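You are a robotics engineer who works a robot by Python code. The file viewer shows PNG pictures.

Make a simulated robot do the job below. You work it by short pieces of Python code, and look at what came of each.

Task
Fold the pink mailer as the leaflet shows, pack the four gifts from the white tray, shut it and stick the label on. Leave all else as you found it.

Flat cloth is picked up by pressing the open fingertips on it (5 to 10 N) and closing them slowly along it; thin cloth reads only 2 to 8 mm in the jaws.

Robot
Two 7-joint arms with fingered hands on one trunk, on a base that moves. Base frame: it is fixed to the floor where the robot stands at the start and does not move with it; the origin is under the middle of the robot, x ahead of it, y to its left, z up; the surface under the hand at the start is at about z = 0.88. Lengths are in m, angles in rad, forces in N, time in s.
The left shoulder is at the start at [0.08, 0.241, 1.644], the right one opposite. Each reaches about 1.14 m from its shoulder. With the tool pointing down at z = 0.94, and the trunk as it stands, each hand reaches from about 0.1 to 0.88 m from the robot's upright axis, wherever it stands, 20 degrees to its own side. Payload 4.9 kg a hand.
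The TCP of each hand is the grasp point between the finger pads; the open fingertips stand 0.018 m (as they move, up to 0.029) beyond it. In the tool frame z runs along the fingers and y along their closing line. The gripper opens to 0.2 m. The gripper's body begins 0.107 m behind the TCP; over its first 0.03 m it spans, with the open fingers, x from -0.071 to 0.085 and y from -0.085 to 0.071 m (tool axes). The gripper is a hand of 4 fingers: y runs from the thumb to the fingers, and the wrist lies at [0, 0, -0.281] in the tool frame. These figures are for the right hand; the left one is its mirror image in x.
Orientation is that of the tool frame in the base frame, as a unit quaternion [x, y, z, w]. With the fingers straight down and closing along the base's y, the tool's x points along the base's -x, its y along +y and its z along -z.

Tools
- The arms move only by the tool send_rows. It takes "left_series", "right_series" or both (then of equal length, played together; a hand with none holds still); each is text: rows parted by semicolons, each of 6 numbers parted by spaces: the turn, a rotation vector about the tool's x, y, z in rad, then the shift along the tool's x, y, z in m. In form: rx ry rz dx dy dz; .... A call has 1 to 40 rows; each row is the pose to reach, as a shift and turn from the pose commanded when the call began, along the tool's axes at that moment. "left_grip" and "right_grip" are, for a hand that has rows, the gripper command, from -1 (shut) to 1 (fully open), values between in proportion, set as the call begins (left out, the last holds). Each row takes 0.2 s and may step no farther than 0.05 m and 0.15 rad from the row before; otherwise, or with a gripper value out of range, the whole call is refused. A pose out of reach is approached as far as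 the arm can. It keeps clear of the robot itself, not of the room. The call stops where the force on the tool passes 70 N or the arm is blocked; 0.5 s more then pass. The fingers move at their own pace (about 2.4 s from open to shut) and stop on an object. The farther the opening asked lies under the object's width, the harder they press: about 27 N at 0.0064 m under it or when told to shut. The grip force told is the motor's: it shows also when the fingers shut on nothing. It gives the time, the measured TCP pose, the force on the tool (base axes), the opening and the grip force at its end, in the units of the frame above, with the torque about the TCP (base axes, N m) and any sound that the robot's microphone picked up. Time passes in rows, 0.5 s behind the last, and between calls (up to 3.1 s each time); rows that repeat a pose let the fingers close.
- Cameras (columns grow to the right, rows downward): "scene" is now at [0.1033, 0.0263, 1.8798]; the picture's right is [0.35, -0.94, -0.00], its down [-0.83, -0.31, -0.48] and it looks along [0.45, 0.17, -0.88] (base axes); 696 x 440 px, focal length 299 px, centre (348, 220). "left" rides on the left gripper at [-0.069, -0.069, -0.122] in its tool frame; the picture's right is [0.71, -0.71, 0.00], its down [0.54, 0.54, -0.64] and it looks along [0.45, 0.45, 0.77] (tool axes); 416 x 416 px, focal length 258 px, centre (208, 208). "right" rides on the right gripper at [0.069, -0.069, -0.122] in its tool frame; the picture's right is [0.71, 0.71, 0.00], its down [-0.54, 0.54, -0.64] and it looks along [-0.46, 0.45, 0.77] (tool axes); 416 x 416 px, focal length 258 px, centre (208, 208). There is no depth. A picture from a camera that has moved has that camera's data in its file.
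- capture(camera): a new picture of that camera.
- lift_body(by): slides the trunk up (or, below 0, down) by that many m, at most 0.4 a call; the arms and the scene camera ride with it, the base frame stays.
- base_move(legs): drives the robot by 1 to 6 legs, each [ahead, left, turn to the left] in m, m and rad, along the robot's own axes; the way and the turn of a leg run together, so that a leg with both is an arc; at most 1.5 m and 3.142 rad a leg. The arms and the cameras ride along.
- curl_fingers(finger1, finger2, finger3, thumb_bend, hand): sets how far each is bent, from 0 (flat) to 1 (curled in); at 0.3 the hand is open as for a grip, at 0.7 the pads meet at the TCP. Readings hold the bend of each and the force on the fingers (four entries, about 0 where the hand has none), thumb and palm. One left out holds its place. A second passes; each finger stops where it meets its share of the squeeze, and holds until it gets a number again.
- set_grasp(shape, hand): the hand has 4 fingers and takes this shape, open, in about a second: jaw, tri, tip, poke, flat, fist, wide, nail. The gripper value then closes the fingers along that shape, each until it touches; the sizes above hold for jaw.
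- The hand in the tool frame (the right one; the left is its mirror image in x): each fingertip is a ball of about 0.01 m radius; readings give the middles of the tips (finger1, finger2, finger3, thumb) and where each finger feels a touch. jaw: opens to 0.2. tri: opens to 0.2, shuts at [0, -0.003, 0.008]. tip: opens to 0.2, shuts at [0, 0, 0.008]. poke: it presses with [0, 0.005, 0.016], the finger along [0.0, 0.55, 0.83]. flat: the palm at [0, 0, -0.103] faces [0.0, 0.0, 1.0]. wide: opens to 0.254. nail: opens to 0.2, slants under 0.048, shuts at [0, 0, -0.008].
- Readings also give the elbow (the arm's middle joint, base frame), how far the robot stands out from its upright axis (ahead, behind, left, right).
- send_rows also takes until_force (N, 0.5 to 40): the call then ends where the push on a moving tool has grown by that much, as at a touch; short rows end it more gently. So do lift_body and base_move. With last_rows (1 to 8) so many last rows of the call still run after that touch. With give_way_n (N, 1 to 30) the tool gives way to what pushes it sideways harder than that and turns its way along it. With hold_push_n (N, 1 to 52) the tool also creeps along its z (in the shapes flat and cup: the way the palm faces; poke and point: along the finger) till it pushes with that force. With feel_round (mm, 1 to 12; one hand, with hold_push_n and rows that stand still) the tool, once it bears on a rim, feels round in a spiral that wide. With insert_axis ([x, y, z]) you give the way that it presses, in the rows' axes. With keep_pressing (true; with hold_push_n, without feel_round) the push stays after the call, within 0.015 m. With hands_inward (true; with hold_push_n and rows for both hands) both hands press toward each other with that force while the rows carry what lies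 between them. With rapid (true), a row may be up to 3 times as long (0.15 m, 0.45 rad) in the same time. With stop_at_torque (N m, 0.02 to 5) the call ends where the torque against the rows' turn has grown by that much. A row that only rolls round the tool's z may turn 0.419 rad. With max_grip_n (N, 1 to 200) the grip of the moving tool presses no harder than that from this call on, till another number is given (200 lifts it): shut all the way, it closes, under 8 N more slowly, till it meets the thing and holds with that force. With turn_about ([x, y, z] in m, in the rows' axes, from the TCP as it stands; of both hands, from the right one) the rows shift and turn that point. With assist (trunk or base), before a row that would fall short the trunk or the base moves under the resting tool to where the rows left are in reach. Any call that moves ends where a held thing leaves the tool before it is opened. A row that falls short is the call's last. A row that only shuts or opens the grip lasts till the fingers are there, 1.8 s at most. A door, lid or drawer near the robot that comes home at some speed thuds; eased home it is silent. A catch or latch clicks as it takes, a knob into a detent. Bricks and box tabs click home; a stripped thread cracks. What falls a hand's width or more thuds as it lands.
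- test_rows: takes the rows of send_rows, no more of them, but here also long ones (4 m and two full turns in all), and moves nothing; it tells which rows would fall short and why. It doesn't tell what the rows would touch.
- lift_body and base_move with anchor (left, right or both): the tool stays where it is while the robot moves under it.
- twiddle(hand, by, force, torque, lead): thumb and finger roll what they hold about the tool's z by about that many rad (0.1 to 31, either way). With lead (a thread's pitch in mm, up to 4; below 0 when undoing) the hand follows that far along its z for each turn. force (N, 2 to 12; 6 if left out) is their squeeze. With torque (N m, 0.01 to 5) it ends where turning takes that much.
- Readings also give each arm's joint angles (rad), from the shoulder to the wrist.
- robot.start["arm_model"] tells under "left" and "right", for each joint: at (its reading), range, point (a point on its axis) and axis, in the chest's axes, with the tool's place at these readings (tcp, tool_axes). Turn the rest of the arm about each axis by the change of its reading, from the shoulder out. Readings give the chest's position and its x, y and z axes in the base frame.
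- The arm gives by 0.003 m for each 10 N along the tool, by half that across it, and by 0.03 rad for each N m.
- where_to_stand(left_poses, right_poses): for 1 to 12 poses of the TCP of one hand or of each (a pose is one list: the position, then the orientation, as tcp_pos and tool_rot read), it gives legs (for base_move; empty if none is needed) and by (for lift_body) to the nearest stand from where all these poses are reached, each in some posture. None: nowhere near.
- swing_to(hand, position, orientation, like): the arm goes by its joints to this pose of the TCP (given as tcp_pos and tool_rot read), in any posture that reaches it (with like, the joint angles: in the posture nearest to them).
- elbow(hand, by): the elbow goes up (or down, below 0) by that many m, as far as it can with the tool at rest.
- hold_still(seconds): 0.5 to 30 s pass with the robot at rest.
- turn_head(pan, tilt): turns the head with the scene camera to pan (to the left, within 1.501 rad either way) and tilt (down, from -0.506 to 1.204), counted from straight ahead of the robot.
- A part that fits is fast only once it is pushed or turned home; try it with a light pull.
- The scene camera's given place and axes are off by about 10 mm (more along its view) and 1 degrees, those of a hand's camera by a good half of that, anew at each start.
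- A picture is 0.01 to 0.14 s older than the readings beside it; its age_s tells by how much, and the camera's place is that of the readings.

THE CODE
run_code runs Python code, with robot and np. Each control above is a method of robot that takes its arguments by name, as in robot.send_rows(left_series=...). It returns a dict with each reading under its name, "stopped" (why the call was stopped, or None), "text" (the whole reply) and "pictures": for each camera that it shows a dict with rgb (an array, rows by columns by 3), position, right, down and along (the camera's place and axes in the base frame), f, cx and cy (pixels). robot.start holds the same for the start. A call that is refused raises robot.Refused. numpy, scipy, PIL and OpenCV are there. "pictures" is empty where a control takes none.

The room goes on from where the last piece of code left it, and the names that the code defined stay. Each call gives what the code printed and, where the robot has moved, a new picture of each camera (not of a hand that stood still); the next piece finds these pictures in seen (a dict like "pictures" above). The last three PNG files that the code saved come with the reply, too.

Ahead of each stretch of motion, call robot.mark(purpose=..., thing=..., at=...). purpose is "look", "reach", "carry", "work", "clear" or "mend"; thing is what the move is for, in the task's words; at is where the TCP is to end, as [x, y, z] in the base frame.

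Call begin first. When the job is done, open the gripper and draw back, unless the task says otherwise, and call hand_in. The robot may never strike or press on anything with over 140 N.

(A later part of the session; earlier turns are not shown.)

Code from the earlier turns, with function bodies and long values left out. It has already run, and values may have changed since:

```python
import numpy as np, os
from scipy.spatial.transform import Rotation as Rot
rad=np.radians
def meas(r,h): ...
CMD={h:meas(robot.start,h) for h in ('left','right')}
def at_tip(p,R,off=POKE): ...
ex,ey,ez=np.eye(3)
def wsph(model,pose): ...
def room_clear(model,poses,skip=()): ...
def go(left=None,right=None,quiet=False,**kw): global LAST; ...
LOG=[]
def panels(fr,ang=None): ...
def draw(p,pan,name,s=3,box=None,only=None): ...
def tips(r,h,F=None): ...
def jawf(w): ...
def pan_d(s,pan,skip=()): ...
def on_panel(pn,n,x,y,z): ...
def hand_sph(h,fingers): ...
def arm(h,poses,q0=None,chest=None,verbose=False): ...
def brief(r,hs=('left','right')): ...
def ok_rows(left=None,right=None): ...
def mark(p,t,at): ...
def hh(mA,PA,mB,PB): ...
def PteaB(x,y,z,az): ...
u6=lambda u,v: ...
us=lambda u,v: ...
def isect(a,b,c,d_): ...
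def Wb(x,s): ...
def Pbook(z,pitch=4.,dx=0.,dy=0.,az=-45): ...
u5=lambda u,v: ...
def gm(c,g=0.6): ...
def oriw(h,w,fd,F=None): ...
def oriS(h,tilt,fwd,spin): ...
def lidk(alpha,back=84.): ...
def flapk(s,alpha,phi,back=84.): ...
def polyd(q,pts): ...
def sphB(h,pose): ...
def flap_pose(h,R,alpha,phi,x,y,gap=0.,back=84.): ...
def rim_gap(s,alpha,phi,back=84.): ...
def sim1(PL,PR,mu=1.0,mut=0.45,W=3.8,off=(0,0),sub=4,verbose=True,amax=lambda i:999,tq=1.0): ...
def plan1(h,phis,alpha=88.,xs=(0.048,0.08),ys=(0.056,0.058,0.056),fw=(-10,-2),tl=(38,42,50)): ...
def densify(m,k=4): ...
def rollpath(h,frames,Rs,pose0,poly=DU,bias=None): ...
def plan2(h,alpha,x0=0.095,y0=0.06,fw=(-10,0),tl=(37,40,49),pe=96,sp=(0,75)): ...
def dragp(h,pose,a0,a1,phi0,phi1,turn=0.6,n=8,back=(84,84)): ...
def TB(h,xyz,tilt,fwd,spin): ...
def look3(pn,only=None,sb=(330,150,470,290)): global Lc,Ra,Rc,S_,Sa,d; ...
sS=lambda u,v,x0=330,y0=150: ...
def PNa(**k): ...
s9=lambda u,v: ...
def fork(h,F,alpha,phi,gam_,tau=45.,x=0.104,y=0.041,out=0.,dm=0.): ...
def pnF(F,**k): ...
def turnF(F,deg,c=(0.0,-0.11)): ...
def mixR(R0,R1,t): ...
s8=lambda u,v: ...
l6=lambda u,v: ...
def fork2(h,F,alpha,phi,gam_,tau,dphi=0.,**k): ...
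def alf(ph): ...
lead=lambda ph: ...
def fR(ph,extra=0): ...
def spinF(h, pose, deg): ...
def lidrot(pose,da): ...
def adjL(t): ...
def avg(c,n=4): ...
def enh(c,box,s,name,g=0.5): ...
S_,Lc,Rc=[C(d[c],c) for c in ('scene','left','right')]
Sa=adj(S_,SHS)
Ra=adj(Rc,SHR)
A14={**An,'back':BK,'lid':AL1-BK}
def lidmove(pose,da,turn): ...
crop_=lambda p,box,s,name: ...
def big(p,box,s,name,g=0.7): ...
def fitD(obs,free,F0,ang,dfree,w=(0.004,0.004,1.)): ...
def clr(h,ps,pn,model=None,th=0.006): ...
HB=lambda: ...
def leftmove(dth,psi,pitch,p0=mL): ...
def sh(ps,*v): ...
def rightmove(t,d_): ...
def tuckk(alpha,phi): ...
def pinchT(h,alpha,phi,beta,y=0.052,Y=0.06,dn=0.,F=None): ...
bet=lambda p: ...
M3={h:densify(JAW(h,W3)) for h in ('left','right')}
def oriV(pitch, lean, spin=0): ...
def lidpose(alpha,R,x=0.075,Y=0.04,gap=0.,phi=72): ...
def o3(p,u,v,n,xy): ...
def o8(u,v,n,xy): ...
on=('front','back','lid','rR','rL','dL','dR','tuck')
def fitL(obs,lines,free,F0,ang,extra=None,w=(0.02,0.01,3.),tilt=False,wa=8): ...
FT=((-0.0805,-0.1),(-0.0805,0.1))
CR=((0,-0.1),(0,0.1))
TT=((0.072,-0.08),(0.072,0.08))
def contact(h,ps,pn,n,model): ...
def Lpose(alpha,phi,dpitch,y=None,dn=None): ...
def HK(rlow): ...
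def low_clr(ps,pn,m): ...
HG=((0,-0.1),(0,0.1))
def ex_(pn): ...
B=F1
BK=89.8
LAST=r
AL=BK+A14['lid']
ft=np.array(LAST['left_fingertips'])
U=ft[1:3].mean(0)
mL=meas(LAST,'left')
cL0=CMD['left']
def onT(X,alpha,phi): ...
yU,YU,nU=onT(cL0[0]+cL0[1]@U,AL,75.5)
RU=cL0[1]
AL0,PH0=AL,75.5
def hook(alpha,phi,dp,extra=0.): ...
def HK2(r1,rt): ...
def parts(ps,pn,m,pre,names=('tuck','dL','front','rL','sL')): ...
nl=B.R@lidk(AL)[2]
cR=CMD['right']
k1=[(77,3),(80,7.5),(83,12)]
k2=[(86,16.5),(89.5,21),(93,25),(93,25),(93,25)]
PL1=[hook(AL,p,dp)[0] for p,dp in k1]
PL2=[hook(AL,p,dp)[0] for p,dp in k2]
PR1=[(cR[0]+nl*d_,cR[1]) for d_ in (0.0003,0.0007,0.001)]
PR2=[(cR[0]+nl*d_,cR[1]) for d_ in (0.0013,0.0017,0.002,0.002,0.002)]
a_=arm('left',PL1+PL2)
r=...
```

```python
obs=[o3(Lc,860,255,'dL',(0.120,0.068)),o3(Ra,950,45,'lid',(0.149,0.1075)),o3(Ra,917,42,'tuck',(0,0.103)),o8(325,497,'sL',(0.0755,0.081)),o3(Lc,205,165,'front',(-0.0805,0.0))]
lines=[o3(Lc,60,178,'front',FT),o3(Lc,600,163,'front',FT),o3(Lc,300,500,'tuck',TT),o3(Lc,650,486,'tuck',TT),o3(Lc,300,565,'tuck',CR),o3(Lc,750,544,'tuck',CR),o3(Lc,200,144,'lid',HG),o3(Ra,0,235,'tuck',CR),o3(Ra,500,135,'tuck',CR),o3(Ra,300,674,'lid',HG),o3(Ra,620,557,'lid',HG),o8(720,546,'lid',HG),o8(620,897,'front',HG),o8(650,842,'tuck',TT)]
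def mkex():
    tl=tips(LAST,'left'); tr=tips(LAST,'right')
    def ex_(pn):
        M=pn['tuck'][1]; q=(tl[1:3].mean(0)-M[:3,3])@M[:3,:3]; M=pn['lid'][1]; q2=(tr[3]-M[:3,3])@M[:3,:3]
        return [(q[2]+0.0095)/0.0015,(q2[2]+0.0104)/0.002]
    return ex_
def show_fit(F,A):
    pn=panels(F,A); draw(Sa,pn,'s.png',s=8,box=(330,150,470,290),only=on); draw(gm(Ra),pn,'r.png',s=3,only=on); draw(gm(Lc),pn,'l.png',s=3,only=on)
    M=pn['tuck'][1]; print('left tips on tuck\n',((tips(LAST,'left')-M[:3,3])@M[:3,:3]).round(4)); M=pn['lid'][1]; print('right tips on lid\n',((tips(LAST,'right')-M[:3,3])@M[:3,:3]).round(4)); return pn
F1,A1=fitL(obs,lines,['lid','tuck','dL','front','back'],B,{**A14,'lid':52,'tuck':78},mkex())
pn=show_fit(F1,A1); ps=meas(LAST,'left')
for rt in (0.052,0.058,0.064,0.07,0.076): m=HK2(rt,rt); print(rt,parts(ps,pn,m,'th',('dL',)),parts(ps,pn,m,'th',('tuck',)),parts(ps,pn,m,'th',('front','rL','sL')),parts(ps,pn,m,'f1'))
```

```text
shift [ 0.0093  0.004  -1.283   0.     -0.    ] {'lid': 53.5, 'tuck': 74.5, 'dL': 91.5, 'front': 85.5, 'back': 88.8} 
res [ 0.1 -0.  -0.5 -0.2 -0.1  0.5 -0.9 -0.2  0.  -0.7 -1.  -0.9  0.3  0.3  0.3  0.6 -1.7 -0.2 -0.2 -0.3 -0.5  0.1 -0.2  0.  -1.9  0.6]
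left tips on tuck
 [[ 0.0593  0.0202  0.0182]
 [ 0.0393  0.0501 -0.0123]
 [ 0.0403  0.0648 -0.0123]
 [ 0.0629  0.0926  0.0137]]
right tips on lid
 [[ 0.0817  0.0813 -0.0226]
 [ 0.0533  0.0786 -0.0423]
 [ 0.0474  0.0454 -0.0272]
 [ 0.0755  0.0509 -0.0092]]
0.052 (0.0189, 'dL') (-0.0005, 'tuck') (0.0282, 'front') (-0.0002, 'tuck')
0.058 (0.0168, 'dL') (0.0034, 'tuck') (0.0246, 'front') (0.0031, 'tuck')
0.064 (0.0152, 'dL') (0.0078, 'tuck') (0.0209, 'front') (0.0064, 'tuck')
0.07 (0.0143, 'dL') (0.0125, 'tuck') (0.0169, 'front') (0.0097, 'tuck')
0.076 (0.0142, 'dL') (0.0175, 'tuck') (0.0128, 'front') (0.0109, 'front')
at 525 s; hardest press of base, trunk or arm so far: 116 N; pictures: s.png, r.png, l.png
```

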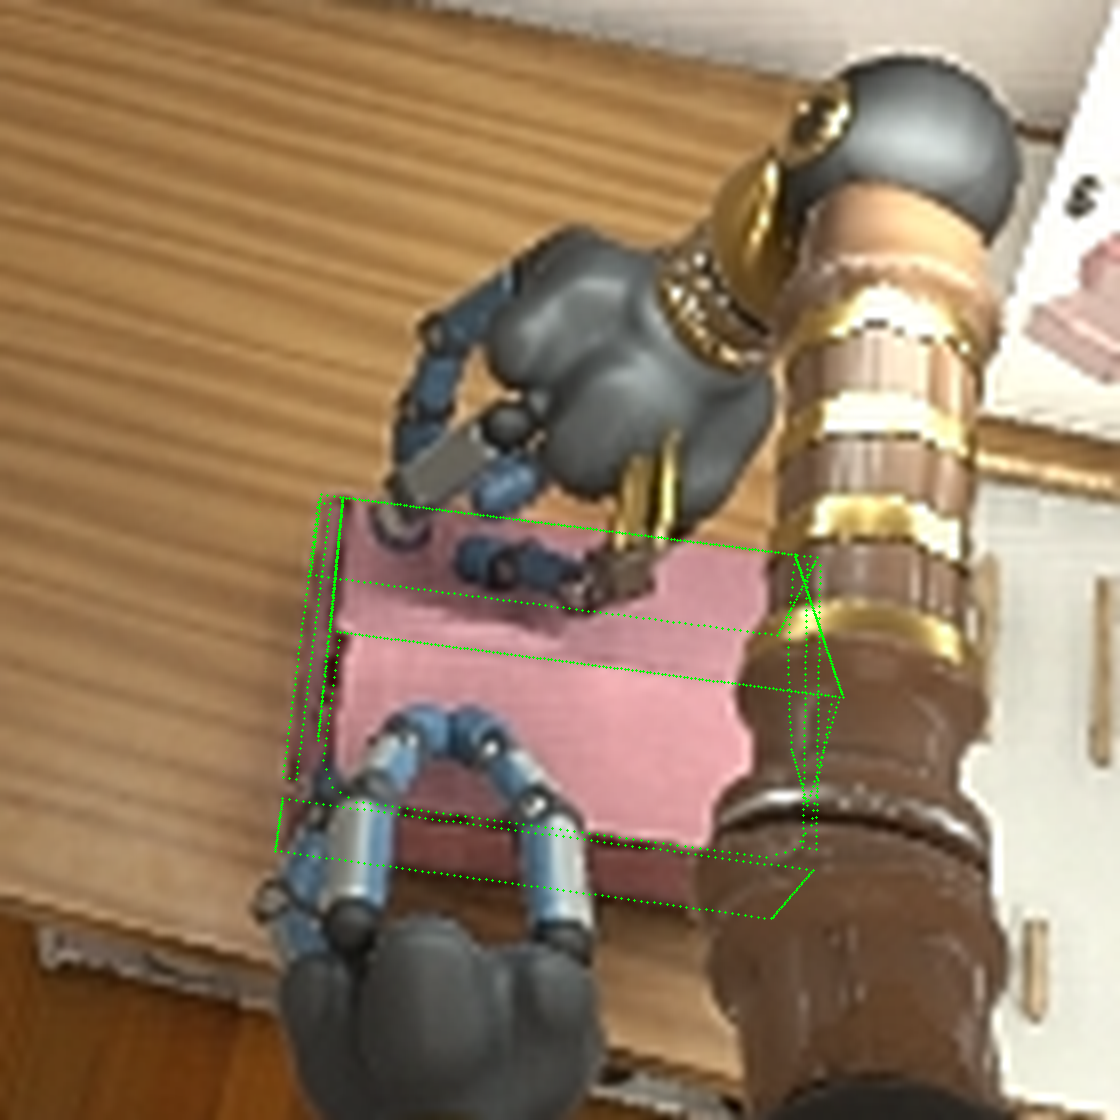

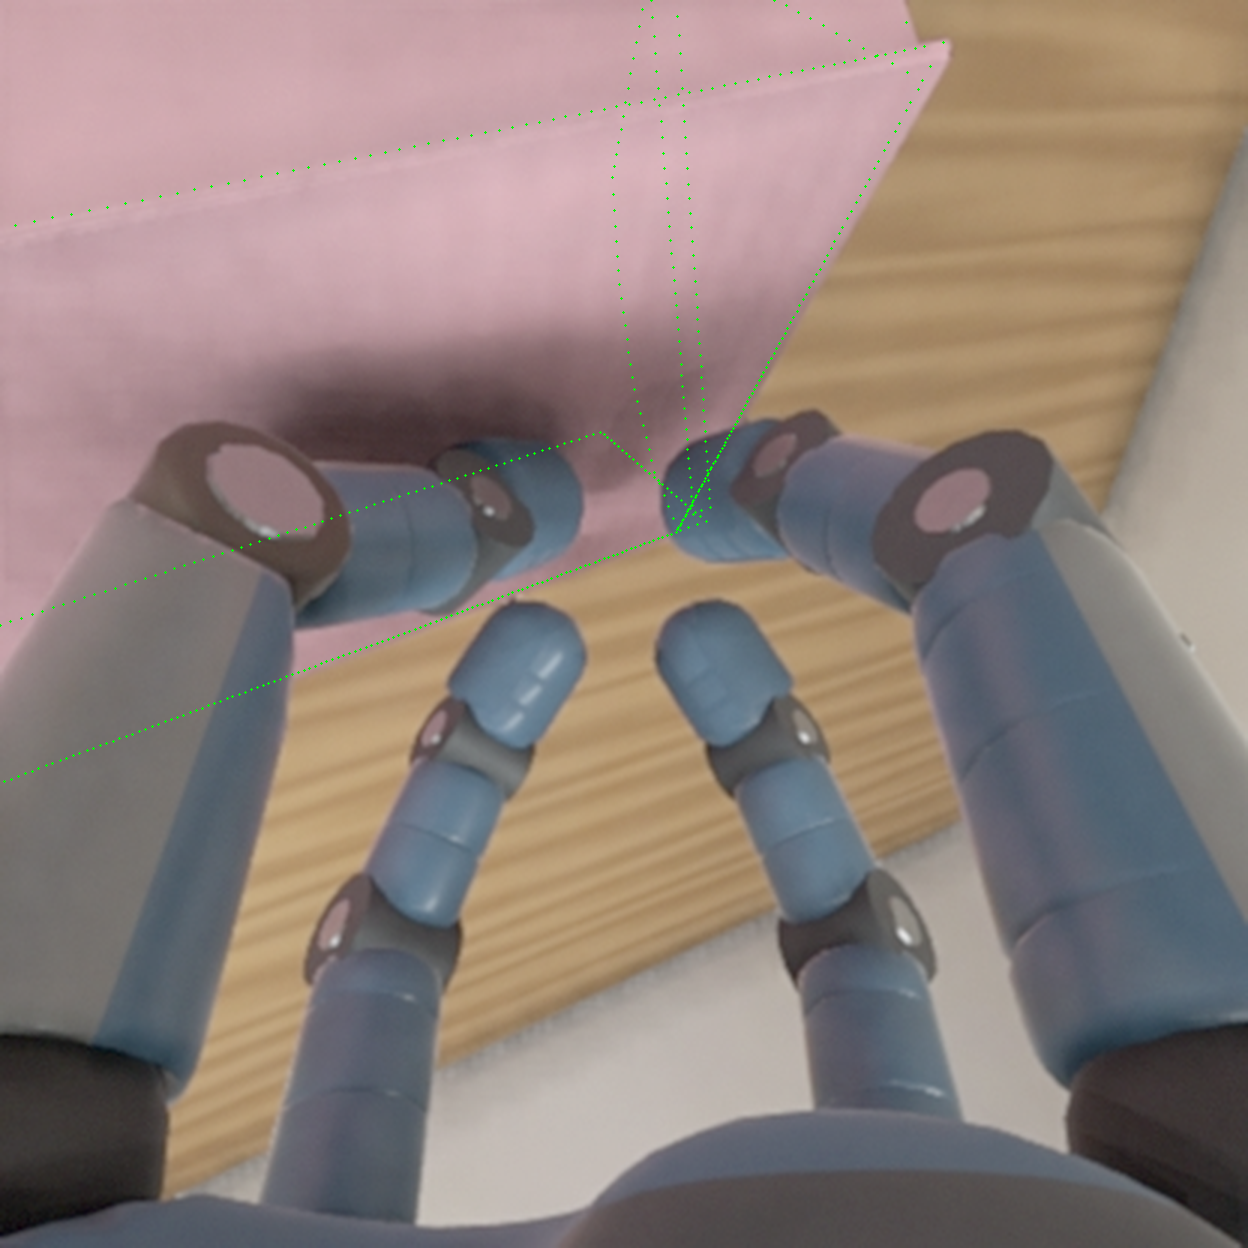

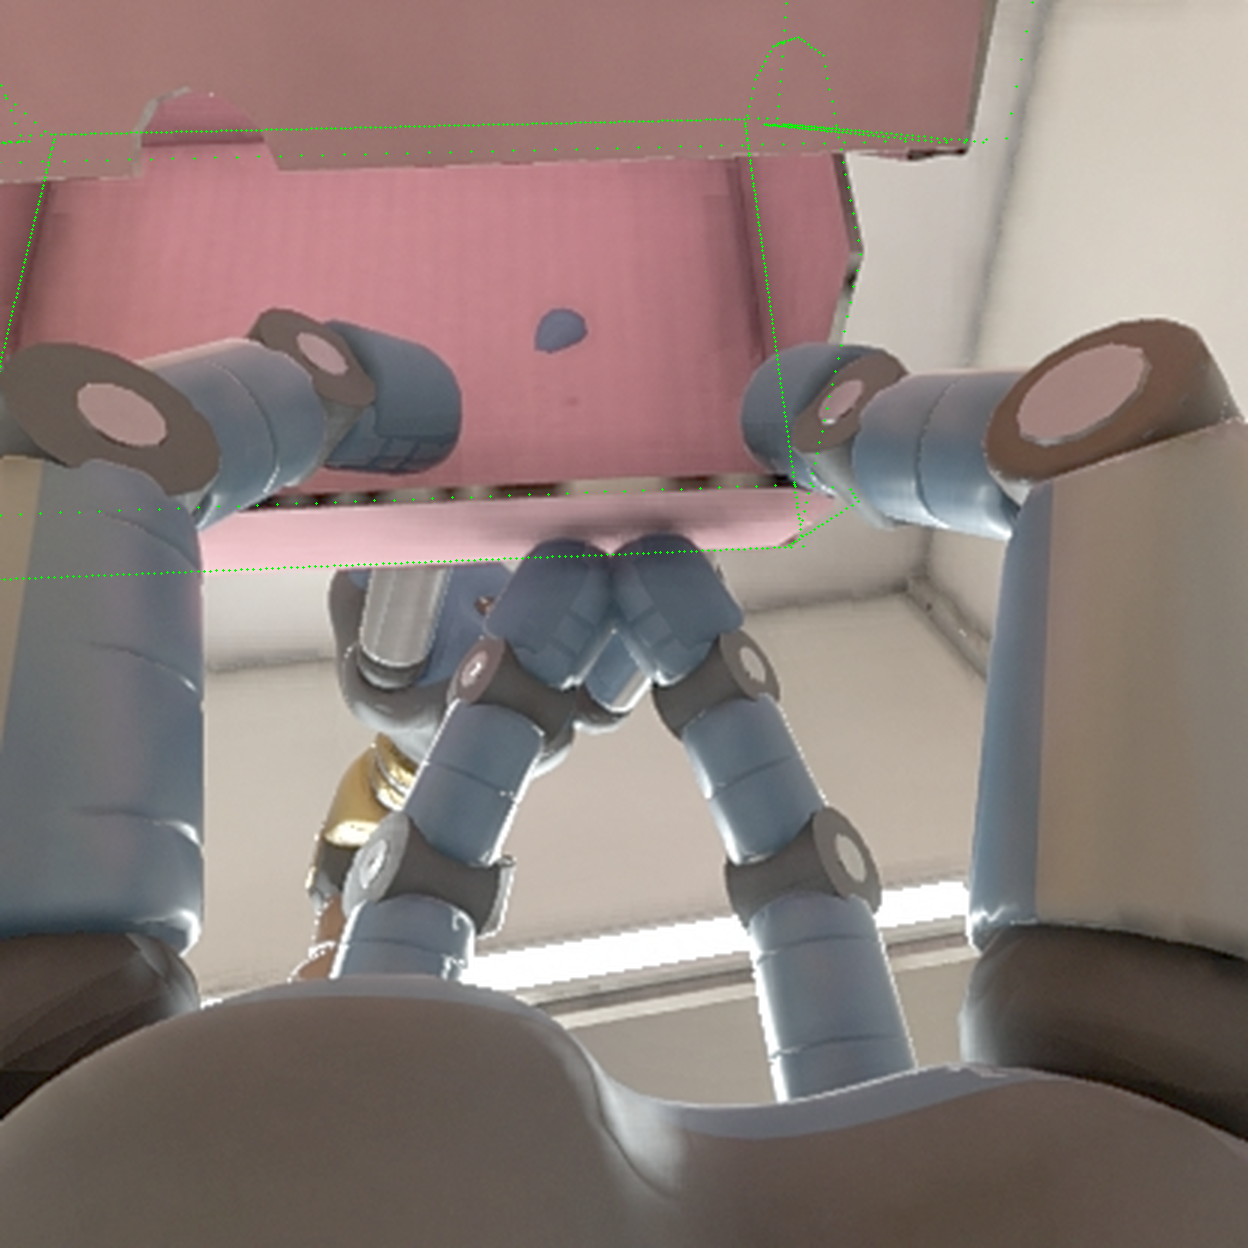

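```python
def setfit(F,A):
    global B,BK,AL
    B=F; BK=A['back']; lidk.__defaults__=(BK,); flapk.__defaults__=(BK,); A14.update(A); AL=BK+A['lid']
setfit(F1,A1)
mark('work','tuck flap of the pink mailer',CMD['left'][0])
r=robot.curl_fingers(hand='left',finger1=0.46,thumb_bend=0.47); LAST=r; print(r['left_bend'],r['left_mean force'],r['right_mean force'])
Hh,u_,n_=lidk(AL); uW,nW=B.R@u_,B.R@n_; cR=CMD['right']
PR=[(cR[0]-uW*a+nW*b,cR[1]) for a,b in ((0.003,0.0002),(0.008,0.0006),(0.012,0.001),(0.012,0.001),(0.012,0.001),(0.012,0.001))]
mark('mend','lid of the pink mailer',PR[-1][0])
r=go(None,PR,quiet=True); brief(r); f=np.array(r['right_mean force']); print('right normal',-f@nW,'along',f@uW,'left',B.R.T@np.array(r['left_mean force']),r['left_fingertips']); LOG.append(r)
look3(PNa(),None)
```

```text
[0.47, 0.73, 0.72, 0.47] [-4.75, -0.87, 2.78] [1.94, 0.66, 2.69]
t 527.0 stopped None
  left [0.5248, 0.0464, 1.0378] F [-3.7, -1.1, 1.3] ff [0.0, 0.1, 0.0, 0.1, 0.0, 0.0] w 0.0818 q [-0.166, -0.229, -0.585, 1.321, -1.829, -1.079, 1.21] elb [0.0083, 0.2288, 1.2812]
  right [0.6556, 0.0796, 1.0191] F [1.4, 0.7, 3.0] ff [0.0, 0.0, 0.1, 0.1, 2.7, 0.1] w 0.0302 q [-0.67, 0.494, 0.604, 1.068, 0.175, -1.555, -0.766] elb [0.282, -0.1084, 1.3477]
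right normal 2.7118156137154212 along 0.7419454010887383 left [-4.24123656 -0.08007747  2.46      ] [[-0.0702, 0.0002, 0.0077], [-0.0051, 0.0038, 0.0039], [0.0033, -0.0073, 0.0049], [0.0004, -0.0669, 0.0083]]
at 527 s; hardest press of base, trunk or arm so far: 116 N; pictures: scene, right, left, s.png, r.png, l.png
```

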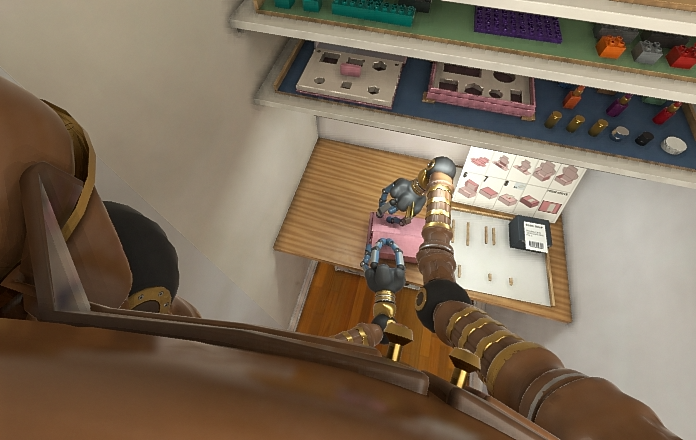

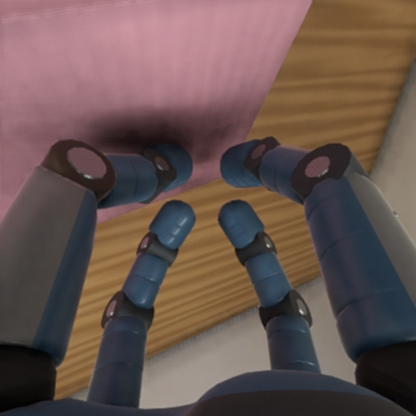

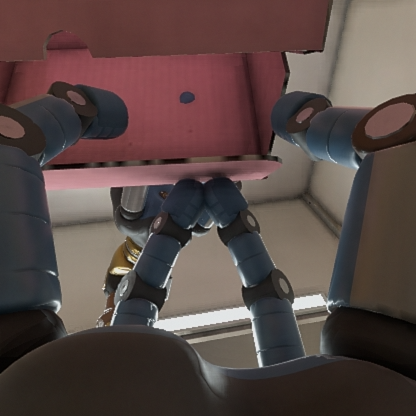

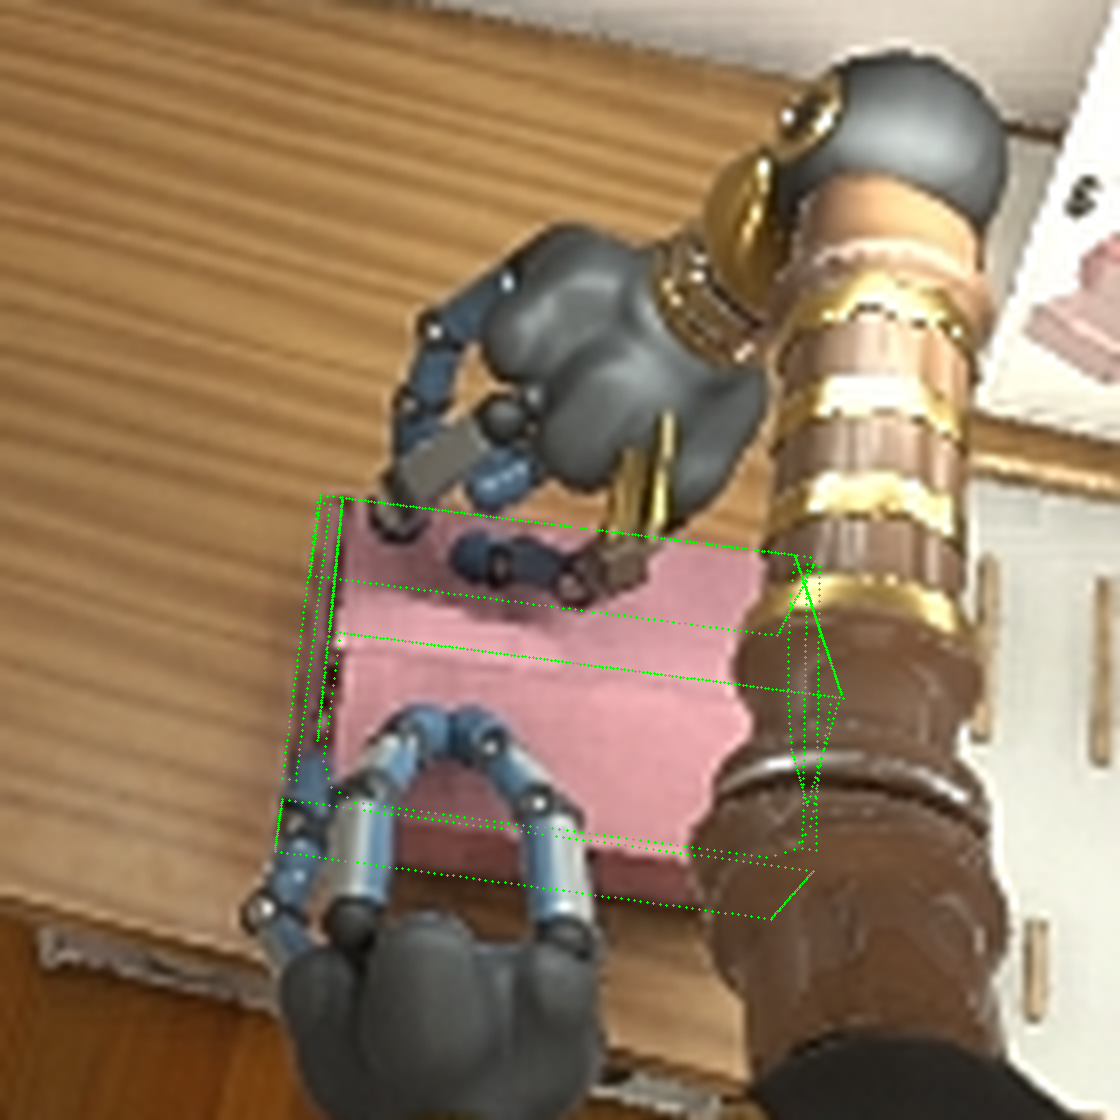

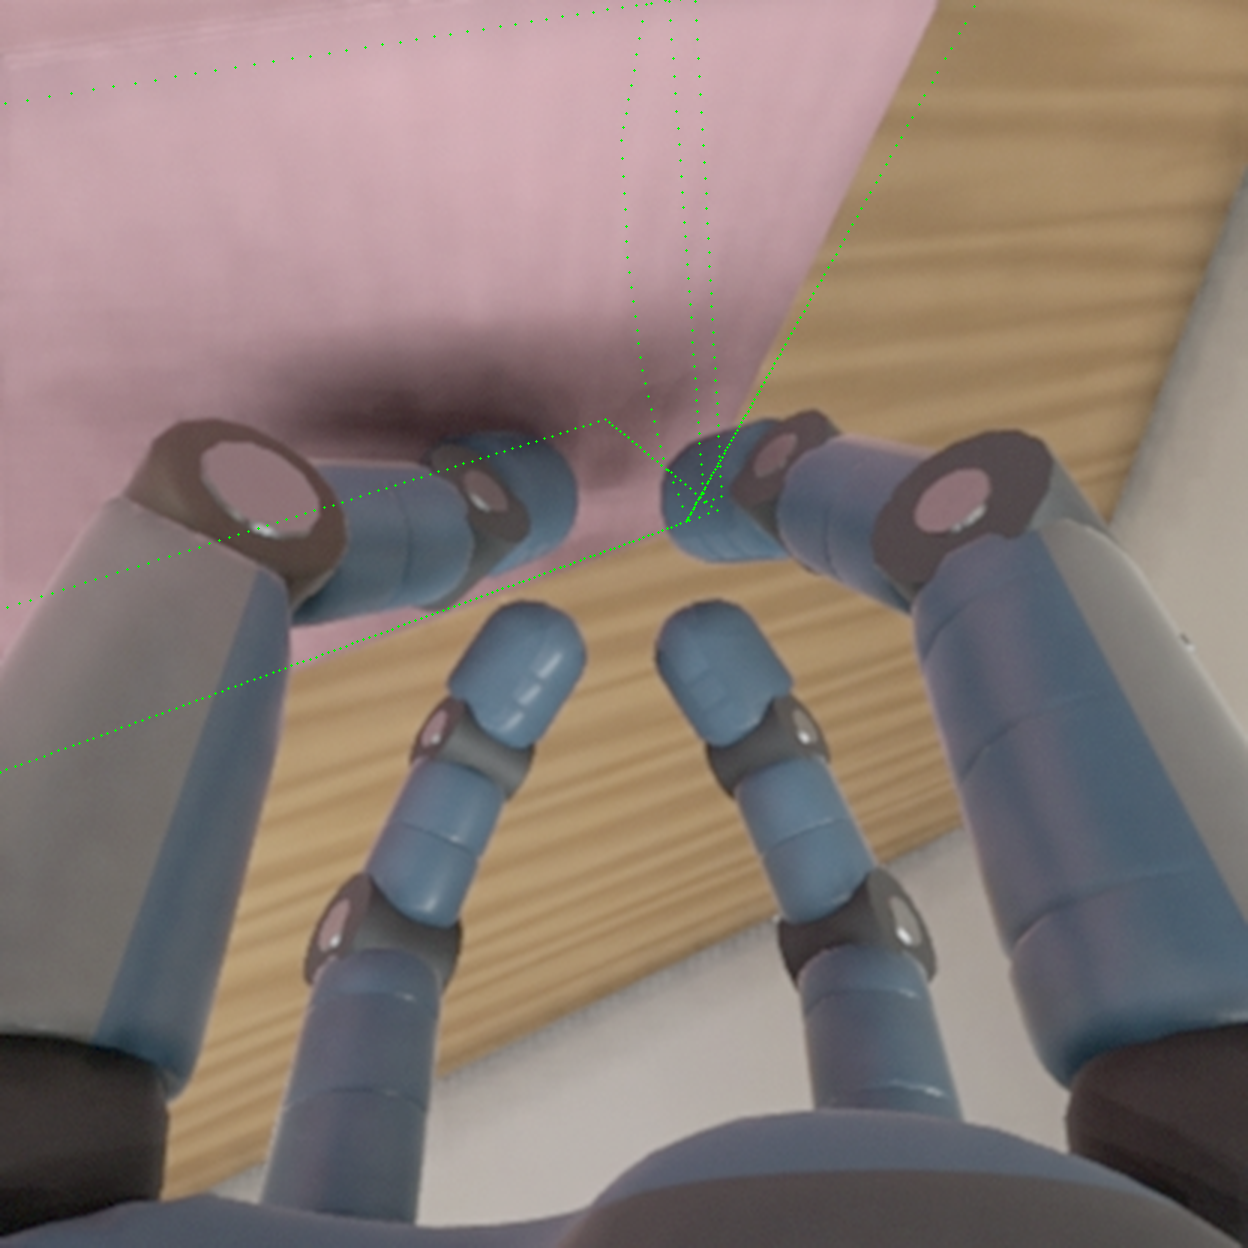

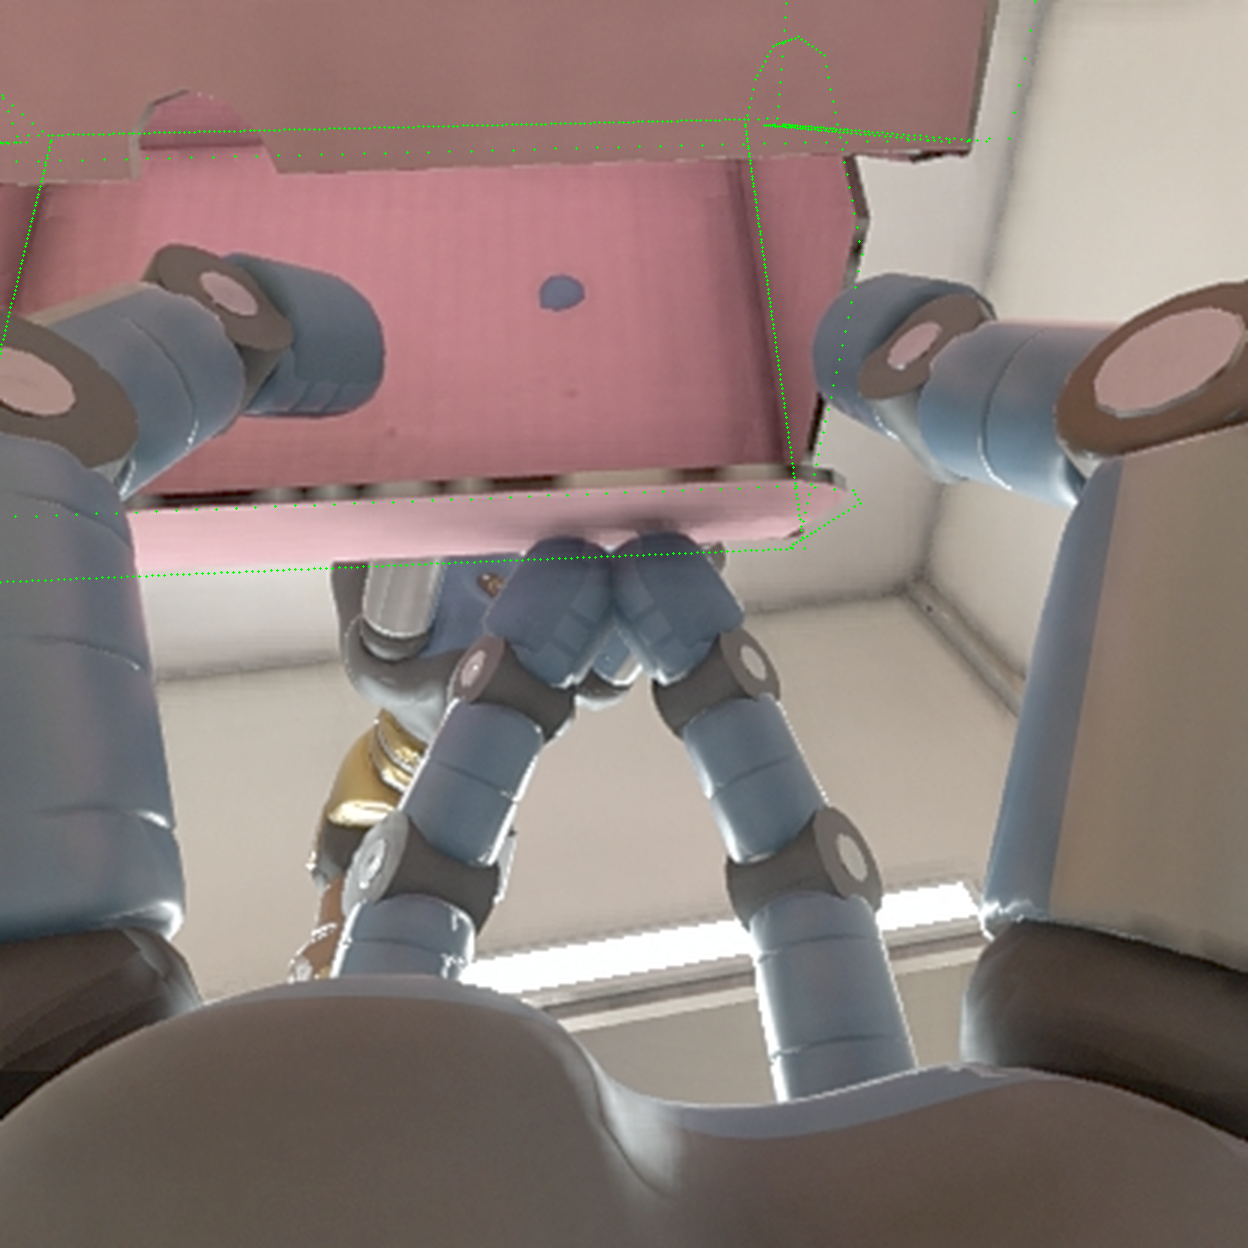

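```python
obs=[o3(Lc,866,218,'dL',(0.120,0.068)),o8(325,497,'sL',(0.0755,0.081)),o3(Lc,203,167,'front',(-0.0805,0.0))]
lines=[o3(Lc,60,181,'front',FT),o3(Lc,600,165,'front',FT),o3(Lc,300,494,'tuck',TT),o3(Lc,650,477,'tuck',TT),o3(Lc,300,560,'tuck',CR),o3(Lc,750,539,'tuck',CR),o3(Lc,200,147,'lid',HG),o3(Ra,0,60,'tuck',CR),o3(Ra,300,24,'tuck',CR),o3(Ra,300,666,'lid',HG),o3(Ra,620,551,'lid',HG),o8(720,546,'lid',HG),o8(620,897,'front',HG),o8(650,855,'tuck',TT)]
F1,A1=fitL(obs,lines,['lid','tuck'],B,{**A14,'lid':56},mkex(),w=(0.002,0.001,0.5)); setfit(F1,A1)
pn=PNa(); M=pn['tuck'][1]; print(((tips(LAST,'left')-M[:3,3])@M[:3,:3]).round(4))
TH=np.array([0,-0.025,0.008]); RR=CMD['right'][1]
def onL(X,alpha): Hh,u,n=lidk(alpha); q=B.b(X)-Hh; return np.array([q@u,B.b(X)[1],-q@n])
xr,Yr_,hr=onL(CMD['right'][0]+RR@TH,AL); print(xr,Yr_,hr)
def rpose(alpha,x,h,R=None,Y=None):
    Hh,u,n=lidk(alpha); return at_tip(B.w(*(Hh+u*x+ey*(Yr_ if Y is None else Y)-n*h)),RR if R is None else R,TH)
PR=[rpose(AL,x,hr-dh) for x,dh in ((xr-0.005,0),(xr-0.016,0),(xr-0.028,0.0003),(0.026,0.0012),(0.021,0.0025),(0.021,0.003),(0.021,0.003),(0.021,0.003),(0.021,0.003))]
a_=arm('right',PR); print(a_,room_clear(M3['right'],PR),clr('right',PR[-1],pn,M3['right'],th=0.008))
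assert a_['furn']>0.02 and a_['margin'][0]>0.2 and ok_rows(None,PR)
mark('mend','lid of the pink mailer',PR[-1][0])
r=go(None,PR,quiet=True); brief(r); Hh,u_,n_=lidk(AL); uW,nW=B.R@u_,B.R@n_
def forces(r):
    Hh,u_,n_=lidk(AL); f=np.array(r.get('right_mean force',r['right_force'])); g=B.R.T@np.array(r.get('left_mean force',r['left_force'])); print('right normal %.1f along %.1f'%(-f@B.R@n_,f@B.R@u_),'in B',(B.R.T@f).round(1),'left in B',g.round(1))
forces(r); LOG.append(r); look3(PNa(),None)
```

```text
shift [ 0.0004 -0.0003 -0.0813  0.     -0.    ] {'lid': 55.9, 'tuck': 70.9} 
res [ 0.1  0.3 -0.9 -0.3 -0.  -0.9 -1.2 -1.1  0.1  0.4 -0.2  0.  -2.  -0.3 -0.5 -0.2 -0.4  0.1 -0.1  0.  -1.3  0.6]
[[ 0.0632  0.0086  0.0286]
 [ 0.0351  0.0512 -0.0121]
 [ 0.0361  0.0651 -0.0107]
 [ 0.0643  0.1058  0.0228]]
0.06393122288821454 0.050091763038047785 0.010264214160498364
{'margin': (0.48, 6, 0), 'err': np.float64(0.0), 'wall': np.float64(0.42), 'furn': np.float64(0.058), 'q': array([-0.56,  0.62,  0.59,  0.76,  0.12, -1.4 , -0.82])} {} {('lid', 'thm'): -0.0032, ('lid', 'thd'): -0.0045}
t 529.0 stopped None
  left [0.5249, 0.0465, 1.038] F [-3.7, -0.7, 3.3] ff [0.0, 0.1, 0.1, 0.0, 0.1, 0.1] w 0.0818 q [-0.166, -0.227, -0.585, 1.321, -1.829, -1.079, 1.21] elb [0.0067, 0.2324, 1.2822]
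  right [0.6872, 0.0871, 0.9942] F [0.5, 0.2, 5.1] ff [0.0, 0.1, 0.0, 0.0, 5.4, 0.0] w 0.0287 q [-0.567, 0.62, 0.579, 0.787, 0.122, -1.415, -0.822] elb [0.3321, -0.1036, 1.3813]
right normal 4.5 along 1.8 in B [ 1.1 -0.3  4.7] left in B [-3.8  0.3  2.8]
at 529 s; hardest press of base, trunk or arm so far: 116 N; pictures: scene, right, s.png, r.png, l.png
```

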